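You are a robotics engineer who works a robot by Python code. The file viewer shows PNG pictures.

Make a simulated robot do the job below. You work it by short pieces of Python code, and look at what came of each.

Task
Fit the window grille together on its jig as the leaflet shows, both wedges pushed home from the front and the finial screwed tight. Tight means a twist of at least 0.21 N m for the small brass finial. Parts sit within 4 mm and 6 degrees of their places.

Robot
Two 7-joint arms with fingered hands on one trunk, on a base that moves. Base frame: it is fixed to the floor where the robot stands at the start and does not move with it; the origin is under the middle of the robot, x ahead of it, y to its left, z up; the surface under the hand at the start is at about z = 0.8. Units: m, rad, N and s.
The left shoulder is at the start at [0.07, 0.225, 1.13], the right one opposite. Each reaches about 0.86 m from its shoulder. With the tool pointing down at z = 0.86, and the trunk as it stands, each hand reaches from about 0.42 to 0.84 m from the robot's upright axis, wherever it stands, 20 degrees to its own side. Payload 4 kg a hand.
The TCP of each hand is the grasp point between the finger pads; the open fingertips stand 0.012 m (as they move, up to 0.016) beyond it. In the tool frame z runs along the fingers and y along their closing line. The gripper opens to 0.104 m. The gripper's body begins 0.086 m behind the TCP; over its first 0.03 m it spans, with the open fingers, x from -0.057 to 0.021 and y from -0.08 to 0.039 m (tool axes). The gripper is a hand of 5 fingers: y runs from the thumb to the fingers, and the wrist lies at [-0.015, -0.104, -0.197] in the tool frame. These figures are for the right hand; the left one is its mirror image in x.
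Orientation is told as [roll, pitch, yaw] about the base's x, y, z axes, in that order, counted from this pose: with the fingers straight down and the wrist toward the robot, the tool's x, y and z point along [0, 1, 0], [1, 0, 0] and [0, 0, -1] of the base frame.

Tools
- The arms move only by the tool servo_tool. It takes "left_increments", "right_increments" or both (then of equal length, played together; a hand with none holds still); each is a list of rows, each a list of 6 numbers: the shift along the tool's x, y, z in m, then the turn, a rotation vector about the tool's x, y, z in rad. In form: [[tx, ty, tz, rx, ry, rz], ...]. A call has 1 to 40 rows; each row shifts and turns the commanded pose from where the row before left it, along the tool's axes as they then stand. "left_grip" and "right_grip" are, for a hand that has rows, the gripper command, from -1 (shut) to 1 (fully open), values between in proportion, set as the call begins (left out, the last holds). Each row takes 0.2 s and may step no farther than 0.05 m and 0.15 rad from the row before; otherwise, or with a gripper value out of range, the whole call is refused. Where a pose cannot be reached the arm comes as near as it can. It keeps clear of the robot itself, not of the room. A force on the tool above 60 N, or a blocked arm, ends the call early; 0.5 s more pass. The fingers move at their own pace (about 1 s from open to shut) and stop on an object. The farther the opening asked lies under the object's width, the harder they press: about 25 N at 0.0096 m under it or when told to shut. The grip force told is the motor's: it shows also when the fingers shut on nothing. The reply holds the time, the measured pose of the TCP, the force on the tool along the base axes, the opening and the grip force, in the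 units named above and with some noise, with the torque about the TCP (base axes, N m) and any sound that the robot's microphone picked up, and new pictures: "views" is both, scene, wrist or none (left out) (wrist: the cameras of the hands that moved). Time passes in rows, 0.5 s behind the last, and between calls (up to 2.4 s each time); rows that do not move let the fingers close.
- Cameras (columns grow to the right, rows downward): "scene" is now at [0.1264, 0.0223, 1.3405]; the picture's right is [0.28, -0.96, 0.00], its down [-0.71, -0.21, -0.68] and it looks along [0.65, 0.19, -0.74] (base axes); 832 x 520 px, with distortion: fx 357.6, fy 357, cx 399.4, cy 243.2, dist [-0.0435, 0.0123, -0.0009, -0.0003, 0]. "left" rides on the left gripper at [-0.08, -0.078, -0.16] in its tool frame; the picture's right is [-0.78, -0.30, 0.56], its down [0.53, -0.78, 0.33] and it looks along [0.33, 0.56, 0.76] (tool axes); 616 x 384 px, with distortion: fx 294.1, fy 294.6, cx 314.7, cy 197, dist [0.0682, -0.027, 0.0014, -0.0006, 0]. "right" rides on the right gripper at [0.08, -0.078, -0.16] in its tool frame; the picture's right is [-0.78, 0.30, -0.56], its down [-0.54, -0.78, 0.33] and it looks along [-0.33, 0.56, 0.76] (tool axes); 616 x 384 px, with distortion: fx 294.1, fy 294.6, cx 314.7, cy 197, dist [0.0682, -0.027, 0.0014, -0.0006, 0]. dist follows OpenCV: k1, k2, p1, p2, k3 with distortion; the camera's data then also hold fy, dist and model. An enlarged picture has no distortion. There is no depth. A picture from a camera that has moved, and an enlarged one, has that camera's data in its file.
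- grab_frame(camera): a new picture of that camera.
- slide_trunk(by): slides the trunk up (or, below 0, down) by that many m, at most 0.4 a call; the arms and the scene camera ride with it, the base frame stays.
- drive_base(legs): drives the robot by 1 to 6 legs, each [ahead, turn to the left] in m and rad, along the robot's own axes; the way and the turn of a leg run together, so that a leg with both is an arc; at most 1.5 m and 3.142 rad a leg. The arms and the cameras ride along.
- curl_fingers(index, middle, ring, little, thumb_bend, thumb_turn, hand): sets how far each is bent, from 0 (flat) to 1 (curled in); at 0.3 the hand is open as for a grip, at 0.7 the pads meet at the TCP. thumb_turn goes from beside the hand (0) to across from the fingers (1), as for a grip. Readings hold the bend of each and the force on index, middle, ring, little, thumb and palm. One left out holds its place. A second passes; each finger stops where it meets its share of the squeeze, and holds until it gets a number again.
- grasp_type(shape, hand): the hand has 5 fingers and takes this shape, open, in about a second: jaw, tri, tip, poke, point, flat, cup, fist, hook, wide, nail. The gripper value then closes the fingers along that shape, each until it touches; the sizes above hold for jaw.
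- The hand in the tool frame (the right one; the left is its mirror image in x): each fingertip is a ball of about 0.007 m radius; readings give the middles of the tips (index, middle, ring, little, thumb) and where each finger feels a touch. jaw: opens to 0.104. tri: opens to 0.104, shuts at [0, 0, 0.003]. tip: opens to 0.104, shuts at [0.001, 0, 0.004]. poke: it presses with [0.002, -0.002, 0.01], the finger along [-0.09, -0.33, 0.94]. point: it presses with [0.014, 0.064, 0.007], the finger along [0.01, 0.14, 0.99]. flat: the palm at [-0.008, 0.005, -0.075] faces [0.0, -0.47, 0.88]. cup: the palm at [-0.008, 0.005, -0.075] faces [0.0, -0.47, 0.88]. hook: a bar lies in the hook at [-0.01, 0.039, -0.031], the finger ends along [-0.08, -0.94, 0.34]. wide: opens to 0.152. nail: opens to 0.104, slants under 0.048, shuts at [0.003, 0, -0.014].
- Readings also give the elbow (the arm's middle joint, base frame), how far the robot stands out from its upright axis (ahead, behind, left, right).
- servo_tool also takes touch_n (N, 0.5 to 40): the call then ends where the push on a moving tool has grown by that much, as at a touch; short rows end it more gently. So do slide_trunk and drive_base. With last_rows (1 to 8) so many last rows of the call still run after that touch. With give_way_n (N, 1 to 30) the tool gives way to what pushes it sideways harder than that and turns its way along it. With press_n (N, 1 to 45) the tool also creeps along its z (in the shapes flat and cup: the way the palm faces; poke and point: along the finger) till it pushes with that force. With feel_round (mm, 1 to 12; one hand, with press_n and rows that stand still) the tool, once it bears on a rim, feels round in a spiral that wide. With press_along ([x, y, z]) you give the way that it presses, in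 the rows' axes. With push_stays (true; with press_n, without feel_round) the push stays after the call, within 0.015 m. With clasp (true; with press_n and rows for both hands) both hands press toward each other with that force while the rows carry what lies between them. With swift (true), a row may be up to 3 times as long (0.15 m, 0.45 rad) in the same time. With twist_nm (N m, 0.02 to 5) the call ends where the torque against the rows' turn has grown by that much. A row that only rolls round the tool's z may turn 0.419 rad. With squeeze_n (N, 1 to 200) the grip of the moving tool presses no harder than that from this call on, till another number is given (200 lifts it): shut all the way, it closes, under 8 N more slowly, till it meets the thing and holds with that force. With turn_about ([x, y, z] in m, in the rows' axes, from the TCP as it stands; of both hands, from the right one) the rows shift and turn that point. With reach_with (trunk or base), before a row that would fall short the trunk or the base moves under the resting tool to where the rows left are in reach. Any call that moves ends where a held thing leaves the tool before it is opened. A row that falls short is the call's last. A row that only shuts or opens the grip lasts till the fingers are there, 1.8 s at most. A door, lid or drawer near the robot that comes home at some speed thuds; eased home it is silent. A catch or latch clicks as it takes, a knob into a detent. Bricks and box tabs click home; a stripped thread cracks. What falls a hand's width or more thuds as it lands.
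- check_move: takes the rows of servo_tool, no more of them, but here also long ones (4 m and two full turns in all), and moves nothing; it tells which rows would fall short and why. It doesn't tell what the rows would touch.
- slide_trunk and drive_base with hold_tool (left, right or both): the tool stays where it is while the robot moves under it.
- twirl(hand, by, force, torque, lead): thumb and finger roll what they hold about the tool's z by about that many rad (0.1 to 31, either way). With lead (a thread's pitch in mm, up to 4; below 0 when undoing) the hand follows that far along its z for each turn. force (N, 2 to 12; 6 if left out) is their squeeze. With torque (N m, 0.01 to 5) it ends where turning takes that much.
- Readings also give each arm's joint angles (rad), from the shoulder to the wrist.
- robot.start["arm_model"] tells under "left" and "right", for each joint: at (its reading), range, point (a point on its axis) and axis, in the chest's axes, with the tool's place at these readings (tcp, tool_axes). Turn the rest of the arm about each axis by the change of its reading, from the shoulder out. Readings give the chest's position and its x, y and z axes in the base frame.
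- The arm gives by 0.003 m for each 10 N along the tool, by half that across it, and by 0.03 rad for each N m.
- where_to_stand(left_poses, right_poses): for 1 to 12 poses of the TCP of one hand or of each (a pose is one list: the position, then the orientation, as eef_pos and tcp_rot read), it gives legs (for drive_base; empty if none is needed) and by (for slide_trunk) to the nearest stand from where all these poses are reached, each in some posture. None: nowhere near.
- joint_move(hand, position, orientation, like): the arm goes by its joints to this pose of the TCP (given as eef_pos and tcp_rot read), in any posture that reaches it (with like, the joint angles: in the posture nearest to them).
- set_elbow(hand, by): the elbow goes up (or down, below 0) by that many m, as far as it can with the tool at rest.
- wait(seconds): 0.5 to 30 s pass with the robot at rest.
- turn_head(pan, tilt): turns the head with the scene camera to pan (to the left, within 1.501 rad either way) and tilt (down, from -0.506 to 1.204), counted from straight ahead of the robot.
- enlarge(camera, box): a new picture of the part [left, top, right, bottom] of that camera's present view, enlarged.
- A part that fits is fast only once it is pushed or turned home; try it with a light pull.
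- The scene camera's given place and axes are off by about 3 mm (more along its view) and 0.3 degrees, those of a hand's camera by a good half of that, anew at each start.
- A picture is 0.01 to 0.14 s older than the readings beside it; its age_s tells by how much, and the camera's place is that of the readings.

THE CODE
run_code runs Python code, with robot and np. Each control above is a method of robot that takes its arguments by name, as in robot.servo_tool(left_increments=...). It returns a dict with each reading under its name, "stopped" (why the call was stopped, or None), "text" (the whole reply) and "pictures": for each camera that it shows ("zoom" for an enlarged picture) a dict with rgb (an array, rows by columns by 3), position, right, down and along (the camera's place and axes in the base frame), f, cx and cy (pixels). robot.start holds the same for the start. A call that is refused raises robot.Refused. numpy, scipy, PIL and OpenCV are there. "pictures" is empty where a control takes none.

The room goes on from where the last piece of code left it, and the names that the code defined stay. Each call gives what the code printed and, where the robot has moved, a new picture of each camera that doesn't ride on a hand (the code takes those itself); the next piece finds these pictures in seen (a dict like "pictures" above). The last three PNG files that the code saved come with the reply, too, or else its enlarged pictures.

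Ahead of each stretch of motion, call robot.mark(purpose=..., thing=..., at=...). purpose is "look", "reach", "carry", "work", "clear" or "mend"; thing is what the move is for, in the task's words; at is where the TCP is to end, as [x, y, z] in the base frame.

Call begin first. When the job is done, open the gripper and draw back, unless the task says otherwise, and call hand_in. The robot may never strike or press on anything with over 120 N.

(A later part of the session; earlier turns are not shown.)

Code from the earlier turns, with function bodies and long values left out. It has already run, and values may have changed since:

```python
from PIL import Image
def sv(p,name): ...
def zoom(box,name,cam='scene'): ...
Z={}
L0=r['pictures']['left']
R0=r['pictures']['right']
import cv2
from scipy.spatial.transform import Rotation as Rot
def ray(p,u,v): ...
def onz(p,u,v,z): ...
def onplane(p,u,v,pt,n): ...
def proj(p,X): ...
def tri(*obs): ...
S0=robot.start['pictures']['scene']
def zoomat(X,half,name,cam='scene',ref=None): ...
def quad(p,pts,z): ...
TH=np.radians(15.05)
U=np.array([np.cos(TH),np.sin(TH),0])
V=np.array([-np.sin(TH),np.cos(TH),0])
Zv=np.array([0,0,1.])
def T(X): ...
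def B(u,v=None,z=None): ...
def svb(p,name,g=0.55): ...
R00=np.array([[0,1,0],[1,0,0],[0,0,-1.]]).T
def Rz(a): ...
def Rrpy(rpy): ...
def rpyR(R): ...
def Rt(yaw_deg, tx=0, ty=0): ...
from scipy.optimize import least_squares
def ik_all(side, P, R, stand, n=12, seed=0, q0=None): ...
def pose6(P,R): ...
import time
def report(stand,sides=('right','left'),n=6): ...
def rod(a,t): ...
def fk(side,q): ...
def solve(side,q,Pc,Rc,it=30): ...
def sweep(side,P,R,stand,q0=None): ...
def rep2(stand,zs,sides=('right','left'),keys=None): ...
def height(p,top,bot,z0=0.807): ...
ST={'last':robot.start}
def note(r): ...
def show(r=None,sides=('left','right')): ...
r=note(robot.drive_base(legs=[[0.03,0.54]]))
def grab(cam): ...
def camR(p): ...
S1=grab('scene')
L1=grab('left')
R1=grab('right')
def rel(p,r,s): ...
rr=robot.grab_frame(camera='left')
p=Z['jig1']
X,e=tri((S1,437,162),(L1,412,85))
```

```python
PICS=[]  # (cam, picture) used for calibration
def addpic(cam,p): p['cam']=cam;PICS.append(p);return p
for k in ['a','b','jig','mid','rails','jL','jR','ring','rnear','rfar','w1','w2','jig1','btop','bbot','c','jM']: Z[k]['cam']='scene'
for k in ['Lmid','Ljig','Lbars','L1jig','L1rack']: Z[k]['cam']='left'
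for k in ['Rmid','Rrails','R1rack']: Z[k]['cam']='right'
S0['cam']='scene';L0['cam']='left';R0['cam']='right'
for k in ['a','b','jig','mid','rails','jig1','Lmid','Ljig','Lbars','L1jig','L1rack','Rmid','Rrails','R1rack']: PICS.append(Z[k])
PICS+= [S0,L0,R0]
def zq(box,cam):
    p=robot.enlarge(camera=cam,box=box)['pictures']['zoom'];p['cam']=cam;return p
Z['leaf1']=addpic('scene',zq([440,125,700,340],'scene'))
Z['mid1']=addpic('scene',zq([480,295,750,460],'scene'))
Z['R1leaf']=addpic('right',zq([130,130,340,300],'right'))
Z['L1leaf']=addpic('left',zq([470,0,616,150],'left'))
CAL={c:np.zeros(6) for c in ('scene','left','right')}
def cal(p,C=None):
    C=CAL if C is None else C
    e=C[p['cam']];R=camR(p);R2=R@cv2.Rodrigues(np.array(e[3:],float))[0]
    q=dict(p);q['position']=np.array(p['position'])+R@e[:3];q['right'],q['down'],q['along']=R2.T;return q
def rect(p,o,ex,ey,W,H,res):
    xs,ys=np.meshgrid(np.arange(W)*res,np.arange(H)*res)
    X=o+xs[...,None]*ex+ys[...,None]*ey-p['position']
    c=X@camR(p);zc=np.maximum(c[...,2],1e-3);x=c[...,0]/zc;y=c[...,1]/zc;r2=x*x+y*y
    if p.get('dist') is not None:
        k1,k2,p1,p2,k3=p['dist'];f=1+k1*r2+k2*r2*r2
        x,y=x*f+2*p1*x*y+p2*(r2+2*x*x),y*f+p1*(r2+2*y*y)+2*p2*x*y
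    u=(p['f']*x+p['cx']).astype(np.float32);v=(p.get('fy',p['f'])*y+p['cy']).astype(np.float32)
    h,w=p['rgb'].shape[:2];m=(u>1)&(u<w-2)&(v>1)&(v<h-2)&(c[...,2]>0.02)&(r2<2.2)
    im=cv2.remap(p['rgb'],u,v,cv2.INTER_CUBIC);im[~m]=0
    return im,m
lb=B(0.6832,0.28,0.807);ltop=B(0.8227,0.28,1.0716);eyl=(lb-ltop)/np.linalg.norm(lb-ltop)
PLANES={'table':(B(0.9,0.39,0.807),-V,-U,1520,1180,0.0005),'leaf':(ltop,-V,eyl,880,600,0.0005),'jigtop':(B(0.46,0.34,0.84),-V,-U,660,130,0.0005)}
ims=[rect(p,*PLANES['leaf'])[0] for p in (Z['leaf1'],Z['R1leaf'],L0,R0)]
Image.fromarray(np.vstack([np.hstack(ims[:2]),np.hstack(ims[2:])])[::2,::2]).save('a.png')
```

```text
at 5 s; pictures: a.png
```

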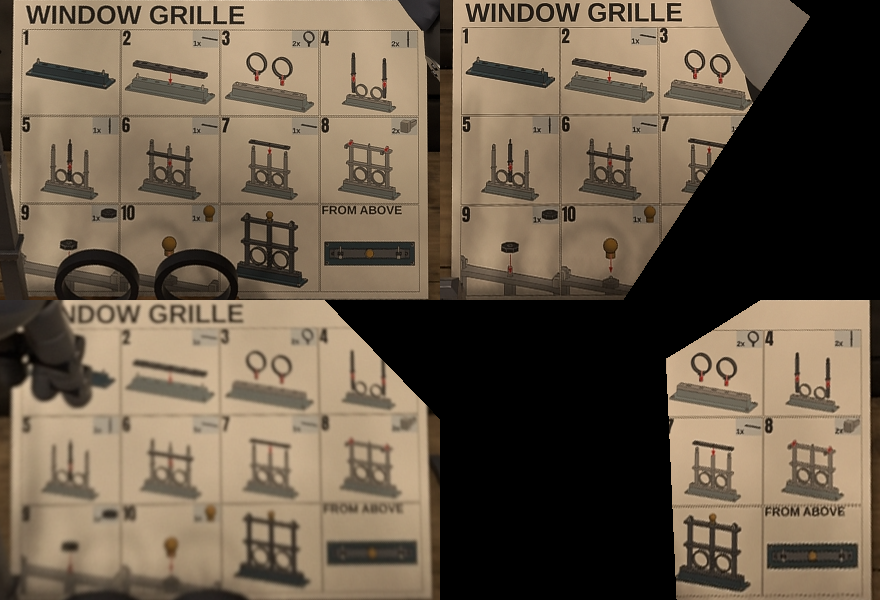

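```python
def prep(im,m):
    g=np.log(cv2.cvtColor(im,cv2.COLOR_RGB2GRAY).astype(np.float32)+10)
    g=cv2.GaussianBlur(g,(0,0),1.6)-cv2.GaussianBlur(g,(0,0),9)
    return g,cv2.erode(m.astype(np.uint8),np.ones((25,25),np.uint8))>0
def tracks(pics,planes,hw=20,sr=14,thr=0.85):
    out=[]
    for name in planes:
        pl=PLANES[name];o,ex,ey,W,H,res=pl
        G=[prep(*rect(cal(p),*pl)) for p in pics]
        pts=[]
        order=np.argsort([-p['f']/np.linalg.norm(p['position']-(o+ex*W*res/2+ey*H*res/2)) for p in pics])
        taken=np.zeros((H,W),np.uint8)
        for i in order:
            g,m=G[i];mm=cv2.erode(m.astype(np.uint8),np.ones((2*hw+1,)*2,np.uint8))&(1-taken)
            mm[:hw+sr+1]=0;mm[-hw-sr-1:]=0;mm[:,:hw+sr+1]=0;mm[:,-hw-sr-1:]=0
            if mm.sum()==0: continue
            c=cv2.goodFeaturesToTrack(g,120,0.004,30,mask=mm,blockSize=21)
            if c is None: continue
            for x,y in c[:,0].astype(int):
                t=g[y-hw:y+hw+1,x-hw:x+hw+1];obs=[]
                for j,(g2,m2) in enumerate(G):
                    if j==i: dx=dy=0.
                    else:
                        if not m2[y-hw:y+hw+1,x-hw:x+hw+1].all(): continue
                        s=cv2.matchTemplate(g2[y-hw-sr:y+hw+sr+1,x-hw-sr:x+hw+sr+1],t,cv2.TM_CCOEFF_NORMED)
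                        a,b=np.unravel_index(s.argmax(),s.shape)
                        if s[a,b]<thr or a in(0,2*sr) or b in (0,2*sr): continue
                        Hs=np.array([[s[a,b+1]-2*s[a,b]+s[a,b-1],(s[a+1,b+1]-s[a+1,b-1]-s[a-1,b+1]+s[a-1,b-1])/4],[0,s[a+1,b]-2*s[a,b]+s[a-1,b]]]);Hs[1,0]=Hs[0,1]
                        if np.linalg.eigvalsh(Hs).max()>-0.008: continue
                        d=-np.linalg.solve(Hs,[(s[a,b+1]-s[a,b-1])/2,(s[a+1,b]-s[a-1,b])/2])
                        if np.abs(d).max()>1: continue
                        dx=b-sr+d[0];dy=a-sr+d[1]
                    X=o+(x+dx)*res*ex+(y+dy)*res*ey;pc=cal(pics[j])
                    d=camR(pc).T@(X-pc['position']);obs.append((pics[j],d/np.linalg.norm(d)))
                if len({tuple(np.round(p['position'],3)) for p,_ in obs})>=2:
                    out.append((name,obs));cv2.circle(taken,(int(x),int(y)),22,1,-1)
    return out
def BA(TR,verbose=True):
    idx=[];cam=[];Rs=[];Ps=[];Ds=[]
    names=['scene','left','right']
    for k,(n,obs) in enumerate(TR):
        for p,d in obs: idx.append(k);cam.append(names.index(p['cam']));Rs.append(camR(p));Ps.append(p['position']);Ds.append(d)
    idx=np.array(idx);cam=np.array(cam);Rs=np.array(Rs);Ps=np.array(Ps);Ds=np.array(Ds)
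    sig=np.array([[.003,.003,.004,.005,.005,.005],[.002]*3+[.003]*3,[.002]*3+[.003]*3])
    def res(x,full=False):
        e=x.reshape(3,6);Re=np.array([cv2.Rodrigues(v[3:].copy())[0] for v in e])
        o=Ps+np.einsum('nij,nj->ni',Rs,e[cam,:3]);d=np.einsum('nij,njk,nk->ni',Rs,Re[cam],Ds);d/=np.linalg.norm(d,axis=1)[:,None]
        M=np.eye(3)-d[:,:,None]*d[:,None,:];A=np.zeros((len(TR),3,3));b=np.zeros((len(TR),3))
        np.add.at(A,idx,M);np.add.at(b,idx,np.einsum('nij,nj->ni',M,o))
        X=np.linalg.solve(A,b[...,None])[...,0];r=np.einsum('nij,nj->ni',M,X[idx]-o)
        if full: return X,r
        return np.r_[r.ravel()/0.0003,(e/sig).ravel()*1.0]
    x0=np.array([CAL[n] for n in names]).ravel()
    s=least_squares(res,x0,loss='soft_l1',x_scale=0.001)
    X,r=res(s.x,True);_,r0=res(x0*0,True)
    cov=np.linalg.inv(s.jac.T@s.jac)
    for i,n in enumerate(names): CAL[n]=s.x.reshape(3,6)[i].copy()
    if verbose:
        print('tracks',len(TR),'obs',len(idx),'median res mm before',1e3*np.median(np.linalg.norm(r0,axis=1)),'after',1e3*np.median(np.linalg.norm(r,axis=1)))
        for i,n in enumerate(names): print(n,(CAL[n]*1e3).round(2),'+-',(np.sqrt(np.diag(cov))[6*i:6*i+6]*1e3).round(2),(cam==i).sum())
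    return X,r,idx
t0=time.time()
TR=tracks(PICS,['table','leaf','jigtop']);X,r,idx=BA(TR)
Xt=np.array([x for x,(n,_) in zip(X,TR) if n=='table']);print(np.percentile(Xt[:,2],[5,10,25,50,75,90]));print(time.time()-t0)
```

```text
tracks 449 obs 1926 median res mm before 1.1110840400516655 after 0.27419070501726384
scene [-1.38 -1.29 -2.73 -3.38  4.5  -2.63] +- [0.36 1.45 1.33 0.37 1.69 1.7 ] 1065
left [ 3.2   1.6   0.53  8.77 -7.5  -0.46] +- [1.64 1.25 1.47 1.43 1.13 1.74] 383
right [ 2.58 -5.47 -1.43 -5.7   3.62  0.21] +- [1.54 1.7  1.48 1.4  1.16 1.77] 478
[0.7997 0.8    0.8009 0.8028 0.8098 0.8333]
29.54979944229126
at 5 s; pictures: none, as the robot has not moved
```

```python
def resid_report(TR,r):
    k=0;D={}
    for n,obs in TR:
        for p,d in obs:
            D.setdefault((p['cam'],tuple(np.round(p['position'],3)),round(p['f'])),[]).append(r[k]);k+=1
    for key,v in D.items():
        v=np.array(v);print(key[0],np.array(key[1]),key[2],len(v),'med',(np.median(v,0)*1e3).round(2),'mad',(np.median(np.linalg.norm(v,axis=1))*1e3).round(2))
resid_report(TR,r)
def ct(*obs):
    X,e=tri(*[(cal(p),u,v) for p,u,v in obs]);return T(X),(e*1e3).round(2)
print('pinL',ct((Z['jL'],175,178),(Z['jig1'],169,74),(Z['L1jig'],343,219)))
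print('pinR',ct((Z['jR'],571,162),(Z['jig1'],653,349),(Z['Ljig'],603,161)))
print('h1',ct((Z['jL'],347,233.5),(Z['jig1'],213,119),(Z['L1jig'],412,214)))
print('h5',ct((Z['jR'],442,214),(Z['jig1'],588,334),(Z['Ljig'],527,213)))
print('midL',ct((Z['mid'],122,351),(Z['Lmid'],386,217)))
print('midR',ct((Z['mid'],717,358),(Z['Rmid'],335,284)))
print('bot far',ct((Z['rails'],311,87),(Z['Rrails'],329,42)))
print('bot near',ct((Z['rails'],410,444),(Z['Rrails'],261,335)))
print('stud',ct((Z['btop'],367,76),(Z['L1rack'],243,105),(Z['R1rack'],156,89)))
```

```text
scene [0.126 0.022 1.34 ] 2697 40 med [0.1  0.61 0.31] mad 0.69
scene [0.126 0.022 1.34 ] 1976 46 med [0.09 0.33 0.13] mad 0.41
scene [0.126 0.022 1.34 ] 1587 73 med [0.07 0.25 0.08] mad 0.29
right [0.55  0.04  1.325] 638 45 med [0.13 0.12 0.06] mad 0.35
scene [0.126 0.022 1.34 ] 358 331 med [-0.05 -0.22 -0.14] mad 0.32
right [0.55  0.04  1.325] 294 118 med [0.12 0.05 0.08] mad 0.25
scene [0.125 0.093 1.468] 1047 116 med [-0.01 -0.01 -0.01] mad 0.15
scene [0.125 0.093 1.468] 836 223 med [ 0.01 -0.03  0.01] mad 0.19
scene [0.126 0.022 1.34 ] 1390 105 med [0.08 0.34 0.2 ] mad 0.42
scene [0.125 0.093 1.468] 1448 115 med [ 0.03 -0.02  0.01] mad 0.1
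left [0.417 0.242 1.332] 294 181 med [-0.2 -0.1 -0.1] mad 0.4
left [0.417 0.242 1.332] 726 39 med [-0.05  0.11  0.  ] mad 0.22
right [0.55  0.04  1.325] 807 9 med [0.1  0.15 0.04] mad 0.66
left [0.417 0.242 1.332] 640 72 med [ 0.14 -0.04  0.03] mad 0.36
right [0.479 0.328 1.456] 485 182 med [-0.03 -0.08 -0.02] mad 0.23
left [0.417 0.242 1.332] 1020 12 med [-0.09  0.3   0.  ] mad 0.32
left [0.258 0.428 1.463] 1059 12 med [ 0.2  -0.    0.03] mad 0.26
right [0.479 0.328 1.456] 672 124 med [-0.1   0.05 -0.05] mad 0.22
left [0.258 0.428 1.463] 888 22 med [0.28 0.36 0.13] mad 0.58
left [0.258 0.428 1.463] 779 45 med [0.49 1.25 0.29] mad 1.45
scene [0.126 0.022 1.34 ] 2297 16 med [0.08 0.5  0.4 ] mad 0.62
pinL (array([0.4284, 0.3026, 0.8557]), array([0.42, 0.52, 0.3 ]))
pinR (array([0.4309, 0.0512, 0.8527]), array([0.1 , 0.12, 0.03]))
h1 (array([0.4284, 0.2768, 0.837 ]), array([0.52, 0.73, 0.24]))
h5 (array([0.4306, 0.0774, 0.8336]), array([0.22, 0.69, 0.49]))
midL (array([0.5276, 0.0551, 0.8091]), array([0.07, 0.07]))
midR (array([ 0.5273, -0.1447,  0.8115]), array([0.15, 0.15]))
bot far (array([ 0.8251, -0.2486,  0.8142]), array([0.02, 0.02]))
bot near (array([ 0.5737, -0.2472,  0.8141]), array([0.09, 0.09]))
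stud (array([0.6391, 0.2977, 1.0552]), array([0.27, 2.53, 2.42]))
at 5 s; pictures: none, as the robot has not moved
```

```python
def offs(full,z):
    h,w=z['rgb'].shape[:2]
    us,vs=np.meshgrid(np.arange(w),np.arange(h))
    x=(us-z['cx'])/z['f'];y=(vs-z['cy'])/z['f'];r2=x*x+y*y
    k1,k2,p1,p2,k3=full['dist'];f=1+k1*r2+k2*r2*r2
    x,y=x*f+2*p1*x*y+p2*(r2+2*x*x),y*f+p1*(r2+2*y*y)+2*p2*x*y
    im=cv2.remap(full['rgb'],(full['f']*x+full['cx']).astype(np.float32),(full['fy']*y+full['cy']).astype(np.float32),cv2.INTER_CUBIC)
    s=z['f']/full['f']
    a=cv2.GaussianBlur(cv2.cvtColor(z['rgb'],cv2.COLOR_RGB2GRAY).astype(np.float32),(0,0),s*0.7)[30:-30,30:-30];b=cv2.GaussianBlur(cv2.cvtColor(im,cv2.COLOR_RGB2GRAY).astype(np.float32),(0,0),s*0.4)[30:-30,30:-30]
    cc,W=cv2.findTransformECC(a,b,np.eye(2,3,dtype=np.float32),cv2.MOTION_TRANSLATION)
    return round(s,2),round(cc,3),(W[:,2]/s).round(2)
for f,ks in [(S0,['a','b','jig','mid','rails','jL']),(S1,['leaf1','jig1','mid1']),(L0,['Lbars','Lmid']),(R0,['Rrails','Rmid']),(R1,['R1leaf','R1rack']),(L1,['L1leaf','L1rack'])]:
    for k in ks: print(k,offs(f,Z[k]))
```

```text
a (7.54, 0.987, array([-0.41, -0.25], dtype=float32))
b (6.42, 0.994, array([-0.35, -0.37], dtype=float32))
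jig (3.89, 0.984, array([-0.38, -0.37], dtype=float32))
mid (5.52, 0.971, array([-0.37, -0.12], dtype=float32))
rails (4.44, 0.995, array([-0.27, -0.2 ], dtype=float32))
jL (8.41, 0.978, array([-0.42, -0.37], dtype=float32))
leaf1 (2.34, 0.998, array([-0.3 , -0.24], dtype=float32))
jig1 (4.05, 0.989, array([-0.37, -0.36], dtype=float32))
mid1 (2.93, 0.994, array([-0.31, -0.22], dtype=float32))
Lbars (2.18, 0.996, array([-0.29, -0.19], dtype=float32))
Lmid (2.47, 0.915, array([-1.7 ,  0.43], dtype=float32))
Rrails (2.17, 0.996, array([-0.17, -0.17], dtype=float32))
Rmid (2.74, 0.99, array([-0.16, -0.29], dtype=float32))
R1leaf (2.28, 0.998, array([-0.2 , -0.26], dtype=float32))
R1rack (1.65, 0.998, array([-0.16, -0.19], dtype=float32))
L1leaf (2.65, 0.934, array([-0.82, -0.16], dtype=float32))
L1rack (3.02, 0.952, array([-0.8 , -0.21], dtype=float32))
at 5 s; pictures: none, as the robot has not moved
```

```python
def cal(p,C=None):
    if p.get('caled'): return p
    C=CAL if C is None else C
    e=C[p['cam']];R=camR(p);R2=R@cv2.Rodrigues(np.array(e[3:],float))[0]
    q=dict(p);q['position']=np.array(p['position'])+R@e[:3];q['right'],q['down'],q['along']=R2.T
    q['cx']=p['cx']-0.5;q['cy']=p['cy']-0.5;q['caled']=True;return q
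PLANES['table']=(B(0.9,0.39,0.802),-V,-U,1520,1180,0.0005);PLANES['jigtop']=(B(0.46,0.34,0.836),-V,-U,660,130,0.0005)
TR=tracks(PICS,['table','leaf','jigtop']);X,r,idx=BA(TR)
Xt=np.array([x for x,(n,_) in zip(X,TR) if n=='table']);print(np.percentile(Xt[:,2],[5,10,25,50,75,90]))
resid_report(TR,r)
def chk():
    print('pinL',ct((Z['jL'],175,178),(Z['jig1'],169,74),(Z['L1jig'],343,219)))
    print('pinR',ct((Z['jR'],571,162),(Z['jig1'],653,349),(Z['Ljig'],603,161)))
    print('h1',ct((Z['jL'],347,233.5),(Z['jig1'],213,119),(Z['L1jig'],412,214)))
    print('h5',ct((Z['jR'],442,214),(Z['jig1'],588,334),(Z['Ljig'],527,213)))
    print('midL',ct((Z['mid'],122,351),(Z['Lmid'],386,217)))
    print('midR',ct((Z['mid'],717,358),(Z['Rmid'],335,284)))
    print('bot far',ct((Z['rails'],311,87),(Z['Rrails'],329,42)))
    print('bot near',ct((Z['rails'],410,444),(Z['Rrails'],261,335)))
    print('stud',ct((Z['btop'],367,76),(Z['L1rack'],243,105),(Z['R1rack'],156,89)))
chk()
```

```text
tracks 462 obs 1870 median res mm before 1.108437875118992 after 0.17916495505542498
scene [-2.29 -2.45 -2.71 -3.28  4.   -5.01] +- [0.38 1.23 1.32 0.36 1.73 1.8 ] 1020
left [-0.02  0.19  2.48  7.46 -7.49 -2.22] +- [1.35 1.21 1.59 1.49 1.11 1.84] 394
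right [ 3.   -9.48  0.19 -4.47  2.29 -1.68] +- [1.54 1.46 1.48 1.45 1.16 1.87] 456
[0.796  0.7963 0.7978 0.7993 0.8061 0.8302]
scene [0.126 0.022 1.34 ] 2697 41 med [-0.05  0.07 -0.05] mad 0.13
scene [0.126 0.022 1.34 ] 358 295 med [0.02 0.03 0.02] mad 0.17
scene [0.125 0.093 1.468] 836 234 med [-0.02 -0.03 -0.02] mad 0.13
scene [0.126 0.022 1.34 ] 1976 42 med [-0.03 -0.04 -0.03] mad 0.16
scene [0.126 0.022 1.34 ] 1587 70 med [-0.01  0.04 -0.03] mad 0.14
right [0.55  0.04  1.325] 638 47 med [0.03 0.02 0.04] mad 0.22
right [0.55  0.04  1.325] 294 112 med [0.11 0.07 0.05] mad 0.19
scene [0.125 0.093 1.468] 1047 114 med [ 0.02 -0.02  0.03] mad 0.14
scene [0.126 0.022 1.34 ] 2297 16 med [ 0.07 -0.06  0.02] mad 0.16
scene [0.126 0.022 1.34 ] 1390 102 med [ 0.  0. -0.] mad 0.13
scene [0.125 0.093 1.468] 1448 106 med [ 0.03 -0.01  0.01] mad 0.11
left [0.417 0.242 1.332] 726 38 med [-0.17  0.14 -0.04] mad 0.28
left [0.417 0.242 1.332] 294 181 med [-0.04 -0.08 -0.01] mad 0.29
right [0.55  0.04  1.325] 807 7 med [0.36 0.16 0.04] mad 0.4
left [0.417 0.242 1.332] 640 75 med [-0.02 -0.14 -0.02] mad 0.37
right [0.479 0.328 1.456] 485 173 med [-0.03  0.   -0.02] mad 0.16
left [0.417 0.242 1.332] 1020 12 med [-0.28  0.25 -0.01] mad 0.4
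left [0.258 0.428 1.463] 1059 18 med [-0.07  0.09 -0.01] mad 0.18
right [0.479 0.328 1.456] 672 117 med [-0.04 -0.07 -0.01] mad 0.17
left [0.258 0.428 1.463] 888 24 med [0.25 0.71 0.12] mad 0.81
left [0.258 0.428 1.463] 779 46 med [0.43 1.17 0.22] mad 1.28
pinL (array([0.4306, 0.3052, 0.8527]), array([0.11, 0.15, 0.05]))
pinR (array([0.4338, 0.0522, 0.8495]), array([0.33, 0.21, 0.37]))
h1 (array([0.4306, 0.2793, 0.8338]), array([0.21, 0.56, 0.44]))
h5 (array([0.4335, 0.0785, 0.8304]), array([0.16, 0.69, 0.82]))
midL (array([0.5311, 0.0563, 0.8061]), array([0.17, 0.17]))
midR (array([ 0.5313, -0.1449,  0.8085]), array([0.23, 0.23]))
bot far (array([ 0.8308, -0.2487,  0.8118]), array([0.04, 0.04]))
bot near (array([ 0.5781, -0.248 ,  0.8113]), array([0.03, 0.03]))
stud (array([0.6425, 0.3007, 1.0538]), array([0.34, 2.47, 2.24]))
at 5 s; pictures: none, as the robot has not moved
```

```python
def warpfull(full,z):
    h,w=z['rgb'].shape[:2]
    us,vs=np.meshgrid(np.arange(w)+.5,np.arange(h)+.5)
    x=(us-z['cx'])/z['f'];y=(vs-z['cy'])/z['f'];r2=x*x+y*y
    k1,k2,p1,p2,k3=full['dist'];f=1+k1*r2+k2*r2*r2
    x,y=x*f+2*p1*x*y+p2*(r2+2*x*x),y*f+p1*(r2+2*y*y)+2*p2*x*y
    return cv2.remap(full['rgb'],(full['f']*x+full['cx']-.5).astype(np.float32),(full['fy']*y+full['cy']-.5).astype(np.float32),cv2.INTER_CUBIC)
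def flow(full,z):
    im=warpfull(full,z);s=z['f']/full['f']
    a=cv2.GaussianBlur(cv2.cvtColor(z['rgb'],cv2.COLOR_RGB2GRAY),(0,0),s*0.8);b=cv2.cvtColor(im,cv2.COLOR_RGB2GRAY)
    c=cv2.goodFeaturesToTrack(a,12,0.05,40,blockSize=15)
    d,st,_=cv2.calcOpticalFlowPyrLK(a,b,c,None,winSize=(31,31),maxLevel=1)
    return np.hstack([c[:,0],(d-c)[:,0]/s]).round(2),im
for f,k in [(L0,'Lmid'),(L1,'L1rack'),(L1,'L1leaf')]:
    fl,im=flow(f,Z[k]);print(k);print(fl.T)
Image.fromarray(np.vstack([Z['L1rack']['rgb'],warpfull(L1,Z['L1rack'])])).save('a.png')
ims=[rect(cal(p),*PLANES['leaf'])[0] for p in (Z['leaf1'],Z['L1leaf'])]
Image.fromarray(np.stack([ims[0][...,0],ims[1][...,0],ims[1][...,0]],-1)).save('b.png')
```

```text
Lmid
[[596.    13.    88.   175.    14.   410.   362.    86.    53.  ]
 [353.    81.    72.    18.    12.   218.   216.     9.   130.  ]
 [ -0.39   0.12   0.04   0.01  -0.31   0.    -0.04  -0.28  -0.11]
 [ 12.96   0.08   0.1    0.09   0.11  -0.01   0.08   0.26  -0.3 ]]
L1rack
[[247.   265.   504.   362.   300.   351.   453.   603.   396.   217.   403.   329.  ]
 [140.     3.    55.    44.   116.   174.    69.    77.    18.    41.    92.    75.  ]
 [  0.09   0.24   0.17   0.22   0.11   0.48   0.71 -17.67   0.23  -0.66  -0.52   0.9 ]
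 [  0.76  -0.62  -0.28   0.38   0.57   0.38  -0.29  29.24   0.46  -0.13   0.22  -0.63]]
L1leaf
[[265.   280.   297.   486.   442.   506.   281.   366.   380.   325.   264.   461.  ]
 [  9.   302.   177.    80.    27.   223.    94.   342.   209.   279.    51.   237.  ]
 [ -0.04   0.02   0.01   0.11  -0.23  -0.05   0.16   0.14   0.    -0.08  -0.05   0.15]
 [ -0.21   0.26   0.     0.07   0.16   0.12  -0.1    0.08   0.07   0.08  -0.06  -0.02]]
at 5 s; pictures: a.png, b.png
```

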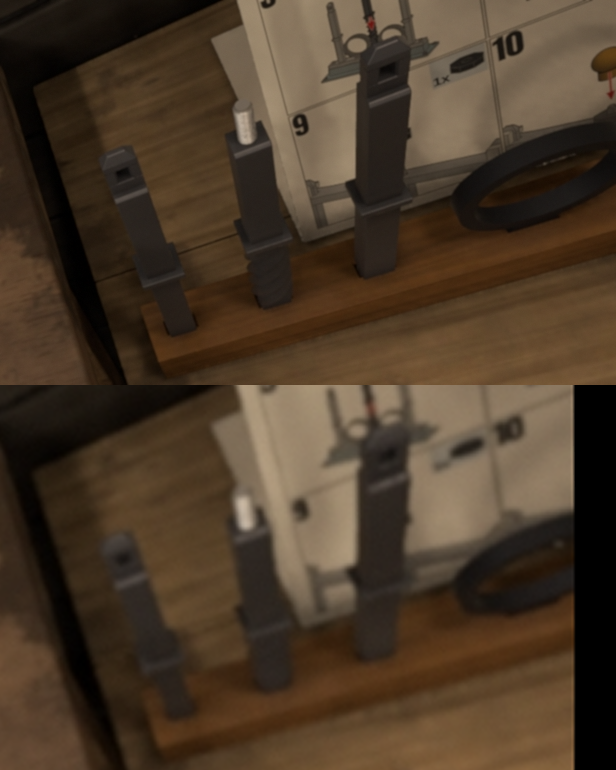

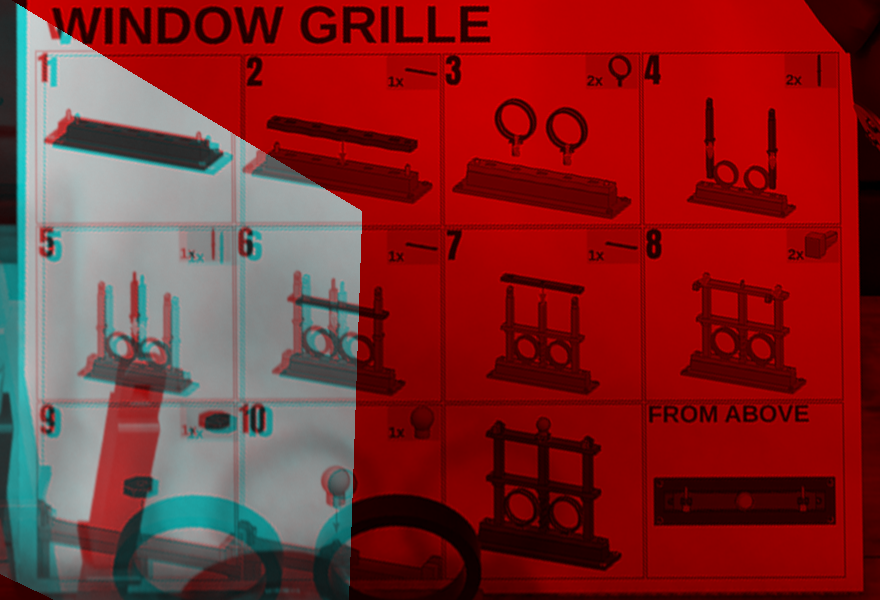

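```python
D=[]
for i in range(4):
    r=note(robot.wait(seconds=0.5));ps={c:grab(c) for c in ('scene','left','right')};D.append((r,ps))
ref={'scene':S1,'left':L1,'right':R1}
def imshift(a,b):
    a=cv2.GaussianBlur(cv2.cvtColor(a['rgb'],cv2.COLOR_RGB2GRAY),(0,0),1);b=cv2.GaussianBlur(cv2.cvtColor(b['rgb'],cv2.COLOR_RGB2GRAY),(0,0),1)
    c=cv2.goodFeaturesToTrack(a,60,0.03,10);d,st,_=cv2.calcOpticalFlowPyrLK(a,b,c,None,winSize=(21,21),maxLevel=1);return np.median((d-c)[:,0],0).round(2)
for c in ref:
    print(c)
    for r,ps in D:
        p=ps[c];print('  dpos',((p['position']-ref[c]['position'])*1e3).round(1),'drot',(Rot.from_matrix(camR(p)@camR(ref[c]).T).as_rotvec()*1e3).round(1),'im',imshift(ref[c],p),p['age_s'],(r[c+'_eef_pos'],r[c+'_tcp_rot']) if c!='scene' else (r['robot x, y, heading'],r['chest position']))
```

```text
scene
  dpos [ 0.4 -0.2  0. ] drot [ 0.1  0.3 -0.4] im [-0.24 -0.09] 0.025 ([0.0266, 0.007, 0.548], [0.0284, 0.0083, 1.257])
  dpos [ 0.6 -0.4  0. ] drot [ 0.2  0.4 -0.2] im [-0.26 -0.1 ] 0.034 ([0.0266, 0.007, 0.548], [0.0285, 0.0082, 1.257])
  dpos [ 0.6 -0.4  0. ] drot [ 0.3  0.4 -0.2] im [-0.25 -0.1 ] 0.043 ([0.0266, 0.007, 0.548], [0.0285, 0.0081, 1.257])
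  dpos [ 0.6 -0.4  0. ] drot [ 0.3  0.4 -0.2] im [-0.25 -0.1 ] 0.019 ([0.0266, 0.007, 0.548], [0.0285, 0.0081, 1.257])
left
  dpos [ 0.5 -0.3  0.1] drot [ 0.3  0.1 -0.4] im [-0.21  0.17] 0.034 ([0.2838, 0.5381, 1.3008], [0.001, 0.002, 0.544])
  dpos [ 1.4  0.6 -0.8] drot [ 0.2  1.7 -0.9] im [-0.22  0.2 ] 0.043 ([0.2839, 0.538, 1.3009], [0.001, 0.002, 0.544])
  dpos [ 1.4  0.6 -0.8] drot [ 0.2  1.7 -0.8] im [-0.22  0.17] 0.052 ([0.2839, 0.538, 1.3009], [0.001, 0.002, 0.544])
  dpos [ 1.4  0.6 -0.8] drot [ 0.2  1.7 -0.8] im [-0.25  0.22] 0.027 ([0.2839, 0.538, 1.3009], [0.001, 0.002, 0.544])
right
  dpos [ 0.4 -0.2 -0.1] drot [-0.1  0.4 -0.2] im [-0.19 -0.14] 0.034 ([0.5878, 0.2979, 1.296], [-0.001, 0.002, 0.543])
  dpos [ 0.5 -0.3 -0.1] drot [ 0.1  0.5 -0.1] im [-0.19 -0.12] 0.043 ([0.5879, 0.2978, 1.296], [-0.001, 0.002, 0.543])
  dpos [ 0.5 -0.3 -0.1] drot [0.1 0.4 0. ] im [-0.18 -0.09] 0.019 ([0.5879, 0.2978, 1.296], [-0.001, 0.002, 0.543])
  dpos [ 0.3 -0.8  0.3] drot [-3.   0.5  0.2] im [-0.15 -0.13] 0.028 ([0.588, 0.2978, 1.296], [-0.001, 0.002, 0.543])
at 7 s; pictures: scene
```

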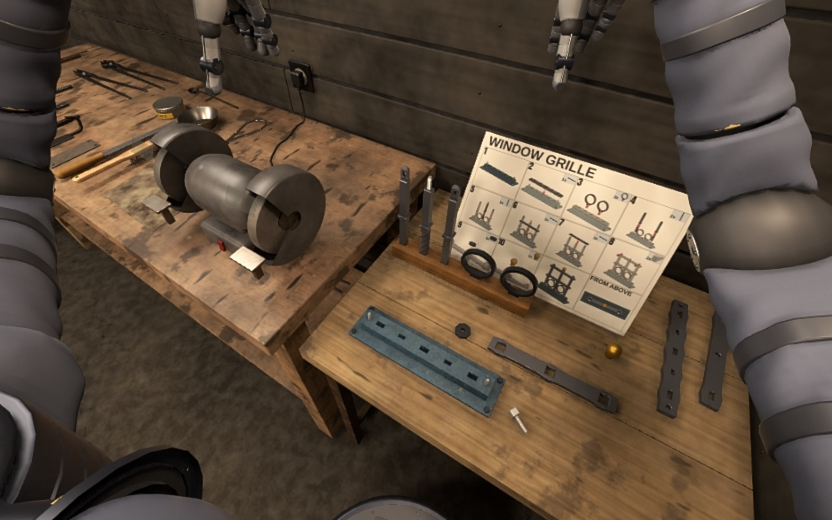

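```python
VIEW={}
def vkey(p): return (p['cam'],)+tuple(np.round(p['position'],4))
def cal(p,C=None):
    if p.get('caled'): return p
    e=CAL[p['cam']]+VIEW.get(vkey(p),0);R=camR(p);R2=R@cv2.Rodrigues(np.array(e[3:],float))[0]
    q=dict(p);q['position']=np.array(p['position'])+R@e[:3];q['right'],q['down'],q['along']=R2.T
    q['cx']=p['cx']-0.5;q['cy']=p['cy']-0.5;q['caled']=True;return q
def BA(TR,verbose=True):
    idx=[];cam=[];vi=[];Rs=[];Ps=[];Ds=[];keys=[]
    names=['scene','left','right']
    for k,(n,obs) in enumerate(TR):
        for p,d in obs:
            key=vkey(p)
            if key not in keys: keys.append(key)
            idx.append(k);vi.append(keys.index(key));Rs.append(camR(p));Ps.append(p['position']);Ds.append(d)
    idx=np.array(idx);vi=np.array(vi);Rs=np.array(Rs);Ps=np.array(Ps);Ds=np.array(Ds);vc=np.array([names.index(k[0]) for k in keys])
    sig=np.array([[.002,.002,.004,.004,.004,.004],[.0015]*3+[.0025]*3,[.0015]*3+[.0025]*3]+[[.0007]*3+[.0016]*3 for k in keys])
    def core(x):
        e=x.reshape(-1,6);ev=e[3:]+e[vc];Re=Rot.from_rotvec(ev[:,3:]).as_matrix()
        o=Ps+np.einsum('nij,nj->ni',Rs,ev[vi,:3]);d=np.einsum('nij,nj->ni',Rs,np.einsum('nij,nj->ni',Re[vi],Ds))
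        M=np.eye(3)-d[:,:,None]*d[:,None,:];A=np.zeros((len(TR),3,3));b=np.zeros((len(TR),3))
        np.add.at(A,idx,M);np.add.at(b,idx,np.einsum('nij,nj->ni',M,o))
        X=np.linalg.solve(A,b[...,None])[...,0];r=np.einsum('nij,nj->ni',M,X[idx]-o)
        return X,r
    x=np.array([CAL[n]*0 for n in names]+[np.zeros(6) for k in keys]).ravel();w=np.ones(len(idx))
    for it in range(6):
        X,r=core(x);nr=np.linalg.norm(r,axis=1)
        tm=np.zeros(len(TR));np.maximum.at(tm,idx,nr)
        w=1/np.sqrt(1+(tm[idx]/(0.002 if it<2 else 0.0005))**2)/0.0005
        J=np.array([((core(x+1e-5*np.eye(len(x))[i])[1]-r)*w[:,None]).ravel()/1e-5 for i in range(len(x))]).T
        H=J.T@J+np.diag(1/sig.ravel()**2);x=x-np.linalg.solve(H,J.T@(r*w[:,None]).ravel()+x/sig.ravel()**2)
    X,r=core(x);e=x.reshape(-1,6);sd=np.sqrt(np.diag(np.linalg.inv(H))).reshape(-1,6)
    for i,n in enumerate(names): CAL[n]=e[i].copy()
    for i,k in enumerate(keys): VIEW[k]=e[3+i].copy()
    if verbose:
        print('tracks',len(TR),'obs',len(idx),'median res mm',1e3*np.median(np.linalg.norm(r,axis=1)))
        for i,n in enumerate(names): print(n,(CAL[n]*1e3).round(1),'+-',(sd[i]*1e3).round(1))
        for i,k in enumerate(keys): print('  ',k[0],np.round(k[1:],3),(e[3+i]*1e3).round(1),(vi==i).sum(),(1e3*np.median(np.linalg.norm(r[vi==i],axis=1))).round(2))
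    return X,r,idx
X,r,idx=BA(TR)
Xt=np.array([x for x,(n,_) in zip(X,TR) if n=='table']);print(np.percentile(Xt[:,2],[5,10,25,50,75,90]))
chk()
```

```text
tracks 462 obs 1870 median res mm 0.14954430831080884
scene [-0.1  0.9 -2.4 -2.4 -0.7 -3.1] +- [1.  1.2 1.2 1.8 1.8 1.7]
left [ 0.3 -0.5  1.4  0.3 -0.5  1.8] +- [1.  1.  1.1 1.7 1.6 1.6]
right [ 0.2  0.2 -1.4  0.6 -0.6  0. ] +- [1.  1.1 1.1 1.7 1.7 1.6]
   scene [0.126 0.022 1.34 ] [-0.1 -0.2  0.2 -0.2 -0.1 -0.3] 566 0.18
   scene [0.125 0.093 1.468] [ 0.1  0.3 -0.3 -0.2 -0.  -0.2] 454 0.16
   right [0.55  0.04  1.325] [-0.  -0.7 -0.2 -0.2  0.1  0.9] 166 0.12
   left [0.417 0.242 1.332] [ 0.4  0.2 -0.8 -0.2  1.   1. ] 306 0.16
   right [0.479 0.328 1.456] [ 0.1  0.8 -0.1  0.4 -0.3 -0.9] 290 0.11
   left [0.258 0.428 1.463] [-0.3 -0.3  1.1  0.3 -1.1 -0.2] 88 0.15
[0.8    0.8012 0.8024 0.8043 0.8098 0.8327]
pinL (array([0.4256, 0.3031, 0.856 ]), array([0.05, 0.05, 0.09]))
pinR (array([0.4273, 0.0522, 0.8551]), array([0.05, 0.15, 0.1 ]))
h1 (array([0.4254, 0.2773, 0.8376]), array([0.17, 0.45, 0.29]))
h5 (array([0.4269, 0.0783, 0.8364]), array([0.19, 0.44, 0.25]))
midL (array([0.5231, 0.0565, 0.8123]), array([0.03, 0.03]))
midR (array([ 0.5248, -0.142 ,  0.8124]), array([0.14, 0.14]))
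bot far (array([ 0.8211, -0.2442,  0.8151]), array([0.08, 0.08]))
bot near (array([ 0.5711, -0.2436,  0.8148]), array([0.13, 0.13]))
stud (array([0.6345, 0.2978, 1.0561]), array([0.15, 0.23, 0.17]))
at 7 s; pictures: none, as the robot has not moved
```

```python
from scipy.spatial.transform import Slerp
from scipy.interpolate import PchipInterpolator
from scipy.ndimage import gaussian_filter1d
def pose(side,r=None):
    r=r or ST['last'];return np.array(r[side+'_eef_pos'],float),Rrpy(r[side+'_tcp_rot'])
def plan(start,wps,vmax=0.04,wmax=0.12,blend=0.025,n=None,ease=2):
    pts=[start]+list(wps);s=[0]
    for a,b in zip(pts[:-1],pts[1:]):
        s.append(s[-1]+max(np.linalg.norm(b[0]-a[0])/vmax,Rot.from_matrix(b[1]@a[1].T).magnitude()/wmax,1e-3))
    s=np.array(s);L=s[-1];M=400;ss=np.linspace(0,L,M)
    P=np.stack([np.interp(ss,s,[p[0][i] for p in pts]) for i in range(3)],1)
    Q=Slerp(s,Rot.from_matrix([p[1] for p in pts]))(np.clip(ss,0,L)).as_quat()
    for i in range(1,M):
        if Q[i]@Q[i-1]<0: Q[i]*=-1
    if len(pts)>2 and blend>0:
        sg=min(blend/vmax/L*M,M/8);pad=int(4*sg)+1
        def sm(A):
            E=np.vstack([2*A[0]-A[pad:0:-1],A,2*A[-1]-A[-2:-pad-2:-1]]);return gaussian_filter1d(E,sg,axis=0)[pad:-pad]
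        P=sm(P);Q=sm(Q)
    if n is None: n=int(np.ceil(L+min(ease,L)))
    n=max(n,1)
    w=np.minimum(np.minimum((np.arange(n)+1)/(ease+1),(n-np.arange(n))/(ease+1)),1);f=np.cumsum(w)/w.sum()
    out=[]
    for x in f:
        q=np.array([np.interp(x*L,ss,Q[:,i]) for i in range(4)])
        out.append((np.array([np.interp(x*L,ss,P[:,i]) for i in range(3)]),Rot.from_quat(q).as_matrix()))
    return out
def rows(start,path):
    P,R=start;o=[]
    for P2,R2 in path:
        o.append([float(x) for x in np.r_[R.T@(P2-P),Rot.from_matrix(R.T@R2).as_rotvec()]]);P,R=P2,R2
    return o
def gv(w): return float(np.clip(2*w/0.104-1,-1,1))
def mk(left=None,right=None,**kw):
    W={k:v for k,v in (('left',left),('right',right)) if v is not None}
    n=max(len(plan(pose(s),w,**kw)) for s,w in W.items())
    kw.pop('n',None)
    return {s+'_increments':rows(pose(s),plan(pose(s),w,n=n,**kw)) for s,w in W.items()}
def go(left=None,right=None,check=False,plan_kw={},hold=0,quiet=False,**kw):
    a=mk(left,right,**plan_kw)
    for k in a: a[k]=a[k]+[[0.]*6]*hold
    c=robot.check_move(**a)
    if check or 'every row is in reach' not in c['text']:
        print('CHECK',len(list(a.values())[0]),'rows:',c['text']);return None
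    r=note(robot.servo_tool(**a,**kw))
    if not quiet: show(r,[k.split('_')[0] for k in a])
    return r
def step(side,d,n=1,hold=0,rot=None,quiet=False,**kw):
    # straight shift d (table axes) in n equal rows; rot: rotation vector in table axes (deg)
    P,R=pose(side);Rv=np.zeros(3) if rot is None else np.radians(B(rot))
    path=[(P+B(d)*(i+1)/n,Rot.from_rotvec(Rv*(i+1)/n).as_matrix()@R) for i in range(n)]
    r=note(robot.servo_tool(**{side+'_increments':rows((P,R),path)+[[0.]*6]*hold},**kw))
    if not quiet: show(r,[side])
    return r
def mark(purpose,thing,P): robot.mark(purpose=purpose,thing=thing,at=[float(x) for x in P])
print(Rt(-90,0,8).T@np.array([U,V,Zv]).T, Rt(-90,0,-8)[:,2]@U)
go(right=[(B(0.62,-0.08,1.2),Rt(-45,0,4)),(B(0.66,-0.235,1.0),Rt(-90,0,8))],check=True)
```

```text
[[ 0.9903  0.      0.1392]
 [-0.     -1.      0.    ]
 [ 0.1392  0.     -0.9903]] -0.13917310096006544
CHECK 18 rows: every row is in reach
right fingertips at the last pose, as now bent (base frame): [[0.72, -0.109, 0.997], [0.704, -0.114, 0.993], [0.687, -0.119, 0.995], [0.67, -0.122, 1.012], [0.683, 0.002, 0.997]]
at 7 s; pictures: scene
```

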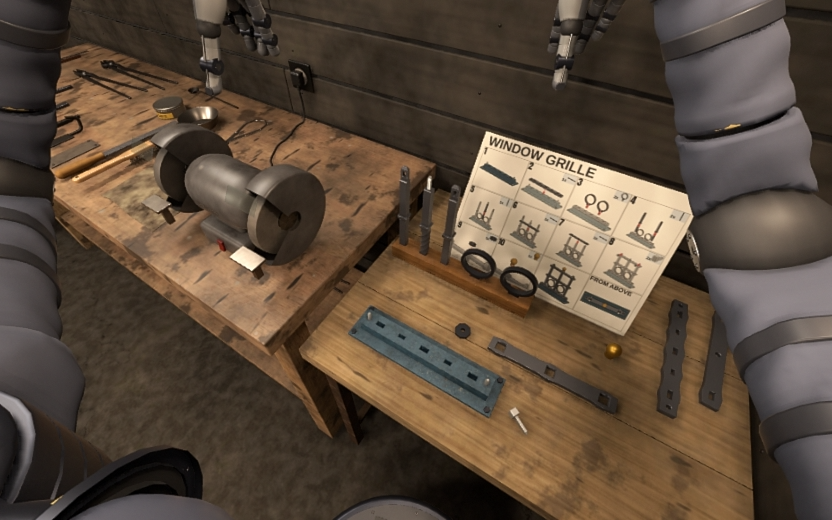

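```python
def stand():
    r=ST['last'];c=T(r['chest position']);return (c[0],c[1],np.degrees(r['robot x, y, heading'][2]-TH),c[2])
def lst(side,P,R,st=None,every=3):
    o=sweep(side,P,R,st or stand());o.sort(key=lambda x:x[1][2])
    for m,q,e in o[::every]: print('  m%.2f'%m,q.round(2),e.round(3))
    return o
print(stand())
print('hover');o1=lst('right',B(0.665,-0.235,0.95),Rt(-90,0,8))
print('grasp');o2=lst('right',B(0.696,-0.244,0.816),Rt(-90,0,8))
print('mid');o=lst('right',B(0.55,-0.1,0.93),Rt(-45,0,8))
print('place');o3=lst('right',B(0.426,0.177,0.88),Rt(0,0,8))
```

```text
(np.float64(0.029625699687945647), np.float64(0.0004218032712736967), np.float64(16.348087173169112), np.float64(1.257))
hover
  m0.03 [ 1.94  0.66 -2.54  1.57  1.46 -1.37  2.75] [ 0.46  -0.31   1.337]
  m0.29 [ 1.77  0.79 -2.24  1.57  1.29 -1.56  2.71] [ 0.454 -0.344  1.293]
  m0.29 [ 1.57  0.87 -1.92  1.57  1.13 -1.71  2.65] [ 0.445 -0.362  1.25 ]
  m0.16 [ 1.35  0.9  -1.6   1.57  0.97 -1.85  2.58] [ 0.436 -0.371  1.207]
  m0.05 [ 1.13  0.88 -1.28  1.57  0.79 -1.96  2.48] [ 0.426 -0.37   1.166]
  m0.08 [ 0.59 -0.01  0.22  1.57 -0.85 -1.92  1.32] [ 0.351 -0.141  0.993]
  m0.20 [ 0.65 -0.21  0.44  1.57 -1.09 -1.74  1.19] [ 0.347 -0.08   1.01 ]
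  m0.02 [ 0.77 -0.38  0.7   1.57 -1.31 -1.54  1.11] [ 0.347 -0.026  1.044]
grasp
  m0.03 [ 1.57  0.52 -2.54  1.17  1.46 -1.15  2.71] [ 0.484 -0.261  1.239]
  m0.33 [ 1.44  0.63 -2.23  1.17  1.24 -1.31  2.67] [ 0.472 -0.294  1.209]
  m0.40 [ 1.28  0.7  -1.9   1.17  1.03 -1.45  2.61] [ 0.457 -0.315  1.175]
  m0.44 [ 1.1   0.72 -1.57  1.17  0.83 -1.57  2.52] [ 0.441 -0.325  1.139]
  m0.35 [ 0.93  0.7  -1.25  1.17  0.61 -1.66  2.41] [ 0.423 -0.325  1.103]
  m0.30 [ 0.82  0.66 -1.04  1.17  0.46 -1.71  2.33] [ 0.41  -0.319  1.08 ]
  m0.25 [ 0.69  0.57 -0.73  1.17  0.22 -1.76  2.18] [ 0.391 -0.302  1.046]
  m0.23 [ 0.59  0.44 -0.45  1.17 -0.04 -1.78  2.02] [ 0.373 -0.273  1.016]
  m0.26 [ 0.54  0.29 -0.18  1.17 -0.32 -1.75  1.85] [ 0.358 -0.234  0.995]
  m0.34 [ 0.53  0.13  0.08  1.17 -0.59 -1.67  1.69] [ 0.348 -0.187  0.985]
  m0.37 [ 0.57 -0.04  0.35  1.17 -0.86 -1.55  1.56] [ 0.344 -0.137  0.989]
  m0.22 [ 0.65 -0.19  0.62  1.17 -1.11 -1.4   1.46] [ 0.347 -0.089  1.006]
  m0.10 [ 0.76 -0.3   0.92  1.17 -1.35 -1.23  1.4 ] [ 0.357 -0.051  1.035]
  m0.02 [ 0.91 -0.38  1.22  1.17 -1.59 -1.07  1.38] [ 0.372 -0.024  1.071]
mid
  m0.05 [ 1.94  0.54 -2.51  2.13  1.   -1.32  2.84] [ 0.469 -0.273  1.345]
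  m0.31 [ 1.74  0.71 -2.25  2.13  0.9  -1.51  2.7 ] [ 0.465 -0.318  1.289]
  m0.34 [ 1.51  0.81 -1.97  2.13  0.79 -1.67  2.56] [ 0.454 -0.346  1.234]
  m0.21 [ 1.25  0.86 -1.67  2.13  0.68 -1.79  2.42] [ 0.437 -0.361  1.183]
  m0.11 [ 1.    0.85 -1.38  2.13  0.55 -1.9   2.27] [ 0.416 -0.365  1.134]
  m0.05 [ 0.84  0.81 -1.18  2.13  0.45 -1.96  2.16] [ 0.4   -0.363  1.102]
  m0.02 [ 0.21  0.2  -0.32  2.13 -0.38 -1.99  1.22] [ 0.261 -0.23   0.944]
  m0.14 [ 0.16 -0.03 -0.16  2.13 -0.6  -1.87  0.98] [ 0.224 -0.163  0.934]
  m0.11 [ 0.13 -0.29 -0.01  2.13 -0.78 -1.69  0.77] [ 0.193 -0.088  0.946]
place
  m0.03 [ 1.92 -0.37 -2.5   1.87  1.01 -0.98  2.87] [0.402 0.011 1.347]
  m0.23 [ 1.74 -0.17 -2.34  1.87  0.9  -1.21  2.68] [ 0.448 -0.039  1.298]
  m0.39 [ 1.54 -0.01 -2.15  1.87  0.76 -1.42  2.49] [ 0.471 -0.085  1.235]
  m0.43 [ 1.31  0.11 -1.94  1.87  0.6  -1.58  2.29] [ 0.469 -0.122  1.166]
  m0.30 [ 1.08  0.17 -1.72  1.87  0.41 -1.7   2.07] [ 0.447 -0.148  1.101]
  m0.25 [ 0.93  0.18 -1.57  1.87  0.28 -1.76  1.91] [ 0.423 -0.159  1.061]
  m0.21 [ 0.7   0.15 -1.35  1.87  0.07 -1.8   1.68] [ 0.376 -0.164  1.009]
  m0.22 [ 0.49  0.08 -1.15  1.87 -0.15 -1.79  1.43] [ 0.318 -0.158  0.969]
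  m0.28 [ 0.29 -0.04 -0.95  1.87 -0.36 -1.73  1.19] [ 0.252 -0.139  0.945]
  m0.20 [ 0.1  -0.2  -0.78  1.87 -0.56 -1.61  0.95] [ 0.181 -0.108  0.939]
  m0.00 [-0.08 -0.4  -0.62  1.87 -0.74 -1.44  0.73] [ 0.114 -0.065  0.957]
at 7 s; pictures: none, as the robot has not moved
```

```python
def chest():
    r=ST['last'];return np.array(r['chest position']),np.array(r['chest axes']).T
CAMT={'right':np.array([0.08,-0.078,-0.16]),'left':np.array([-0.08,-0.078,-0.16])}
def fkw(side,q):
    c,Rc=chest();p,R,pts,_=fk(side,q);return c+Rc@p,Rc@R,c+pts@Rc.T
def pickq(side,P,R,q3,st=None):
    o=sweep(side,P,R,st or stand());return min(o,key=lambda x:abs(x[1][2]-q3))
def jsim(side,q1,n=9):
    q0=np.array(ST['last'][side+'_joint angles'])
    for f in np.linspace(0,1,n):
        p,R,pts=fkw(side,q0+(q1-q0)*f)
        print('  tcp',T(p).round(3),'cam',T(p+R@CAMT[side]).round(3),'wrist',T(pts[5]).round(3),'elbow',T(pts[3]).round(3),'z',T(R[:,2]).round(2))
Ph,Rh=B(0.665,-0.240,0.885),Rt(-90,0,8)
m,q1,e=pickq('right',Ph,Rh,0.1);print(m,q1,e)
jsim('right',q1)
```

```text
0.1511003638907078 [ 0.4861  0.0766  0.1332  1.4803 -0.6855 -1.856   1.5103] [ 0.332  -0.1745  0.9756]
  tcp [0.644 0.135 1.295] cam [0.547 0.19  1.455] wrist [0.548 0.092 1.493] elbow [ 0.473 -0.094  1.255] z [-0. -0. -1.]
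  tcp [0.674 0.115 1.252] cam [0.596 0.173 1.422] wrist [0.578 0.072 1.45 ] elbow [ 0.472 -0.099  1.213] z [-0.04  0.1  -0.99]
  tcp [0.7   0.088 1.204] cam [0.643 0.146 1.381] wrist [0.604 0.051 1.402] elbow [ 0.466 -0.106  1.172] z [-0.05  0.19 -0.98]
  tcp [0.72  0.052 1.151] cam [0.684 0.111 1.333] wrist [0.625 0.026 1.351] elbow [ 0.454 -0.114  1.133] z [-0.03  0.25 -0.97]
  tcp [0.732 0.007 1.094] cam [0.716 0.068 1.279] wrist [ 0.639 -0.002  1.298] elbow [ 0.438 -0.124  1.095] z [-0.    0.28 -0.96]
  tcp [ 0.734 -0.046  1.037] cam [0.738 0.017 1.221] wrist [ 0.647 -0.032  1.242] elbow [ 0.417 -0.135  1.06 ] z [ 0.05  0.28 -0.96]
  tcp [ 0.724 -0.106  0.98 ] cam [ 0.746 -0.041  1.163] wrist [ 0.646 -0.065  1.186] elbow [ 0.392 -0.148  1.028] z [ 0.09  0.23 -0.97]
  tcp [ 0.7   -0.173  0.928] cam [ 0.741 -0.102  1.106] wrist [ 0.638 -0.1    1.131] elbow [ 0.363 -0.161  1.   ] z [ 0.13  0.13 -0.98]
  tcp [ 0.664 -0.243  0.885] cam [ 0.721 -0.165  1.054] wrist [ 0.622 -0.138  1.078] elbow [ 0.331 -0.176  0.976] z [ 0.14 -0.   -0.99]
at 7 s; pictures: none, as the robot has not moved
```

```python
def leafdist(X):
    u,v,z=T(X);n=np.array([-0.885,0.466]);d=(np.array([u,z])-[0.683,0.803])@n;s=(np.array([u,z])-[0.683,0.803])@np.array([0.466,0.885])
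    return np.linalg.norm([d,max(0,s-0.3,-s),max(0,-0.152-v,v-0.27)])
for hv in [(0.61,-0.24,0.87),(0.62,-0.24,0.86)]:
    Ph,Rh=B(*hv),Rt(-90,0,8)
    for q3 in (0.0,0.2):
        m,q1,e=pickq('right',Ph,Rh,q3);print(hv,m,q1,e)
        q0=np.array(ST['last']['right_joint angles']);dm=[]
        for f in np.linspace(0,1,30):
            p,R,pts=fkw('right',q0+(q1-q0)*f)
            dm.append([leafdist(p+R@np.array(k)) for k in ([0.024,0.074,0.011],[-0.058,0.074,0.0],[0.024,0.06,-0.09],CAMT['right'],[0,-0.068,0.01])])
        print(np.min(dm,0))
jsim('right',q1)
```

```text
(0.61, -0.24, 0.87) 0.03025983276401556 [ 0.308   0.1824 -0.0005  1.6877 -0.5314 -1.9769  1.6249] [ 0.2895 -0.2203  0.9539]
[0.0128 0.0675 0.0676 0.12   0.0879]
(0.61, -0.24, 0.87) 0.16743705118984065 [ 0.329  -0.0278  0.1997  1.6877 -0.7815 -1.8397  1.4369] [ 0.2786 -0.1556  0.9512]
[0.0067 0.0595 0.0675 0.1218 0.0839]
(0.62, -0.24, 0.86) 0.07864474262864585 [ 0.3257  0.162   0.0183  1.6281 -0.5494 -1.9285  1.6266] [ 0.2932 -0.2127  0.955 ]
[0.0034 0.0597 0.0592 0.108  0.075 ]
(0.62, -0.24, 0.86) 0.21731614502269458 [ 0.3514 -0.0453  0.2278  1.6281 -0.7986 -1.7898  1.4462] [ 0.2835 -0.1488  0.9541]
[0.001  0.0512 0.0587 0.1092 0.0712]
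  tcp [0.644 0.135 1.295] cam [0.547 0.19  1.455] wrist [0.548 0.092 1.493] elbow [ 0.473 -0.094  1.255] z [-0. -0. -1.]
  tcp [0.67  0.122 1.25 ] cam [0.59  0.176 1.42 ] wrist [0.573 0.075 1.446] elbow [ 0.47  -0.095  1.208] z [-0.03  0.11 -0.99]
  tcp [0.694 0.1   1.2  ] cam [0.631 0.153 1.378] wrist [0.595 0.055 1.396] elbow [ 0.46  -0.098  1.162] z [-0.03  0.21 -0.98]
  tcp [0.712 0.068 1.145] cam [0.668 0.12  1.328] wrist [0.612 0.032 1.342] elbow [ 0.444 -0.102  1.118] z [-0.02  0.28 -0.96]
  tcp [0.721 0.024 1.085] cam [0.698 0.077 1.272] wrist [0.622 0.004 1.285] elbow [ 0.422 -0.109  1.076] z [ 0.02  0.32 -0.95]
  tcp [ 0.719 -0.03   1.023] cam [0.715 0.025 1.21 ] wrist [ 0.625 -0.027  1.226] elbow [ 0.394 -0.117  1.038] z [ 0.07  0.31 -0.95]
  tcp [ 0.702 -0.095  0.961] cam [ 0.719 -0.034  1.146] wrist [ 0.618 -0.061  1.166] elbow [ 0.361 -0.127  1.005] z [ 0.11  0.26 -0.96]
  tcp [ 0.669 -0.166  0.905] cam [ 0.705 -0.099  1.085] wrist [ 0.603 -0.098  1.108] elbow [ 0.324 -0.138  0.977] z [ 0.14  0.15 -0.98]
  tcp [ 0.619 -0.243  0.86 ] cam [ 0.676 -0.165  1.029] wrist [ 0.577 -0.138  1.053] elbow [ 0.283 -0.15   0.954] z [ 0.14 -0.   -0.99]
at 7 s; pictures: none, as the robot has not moved
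```

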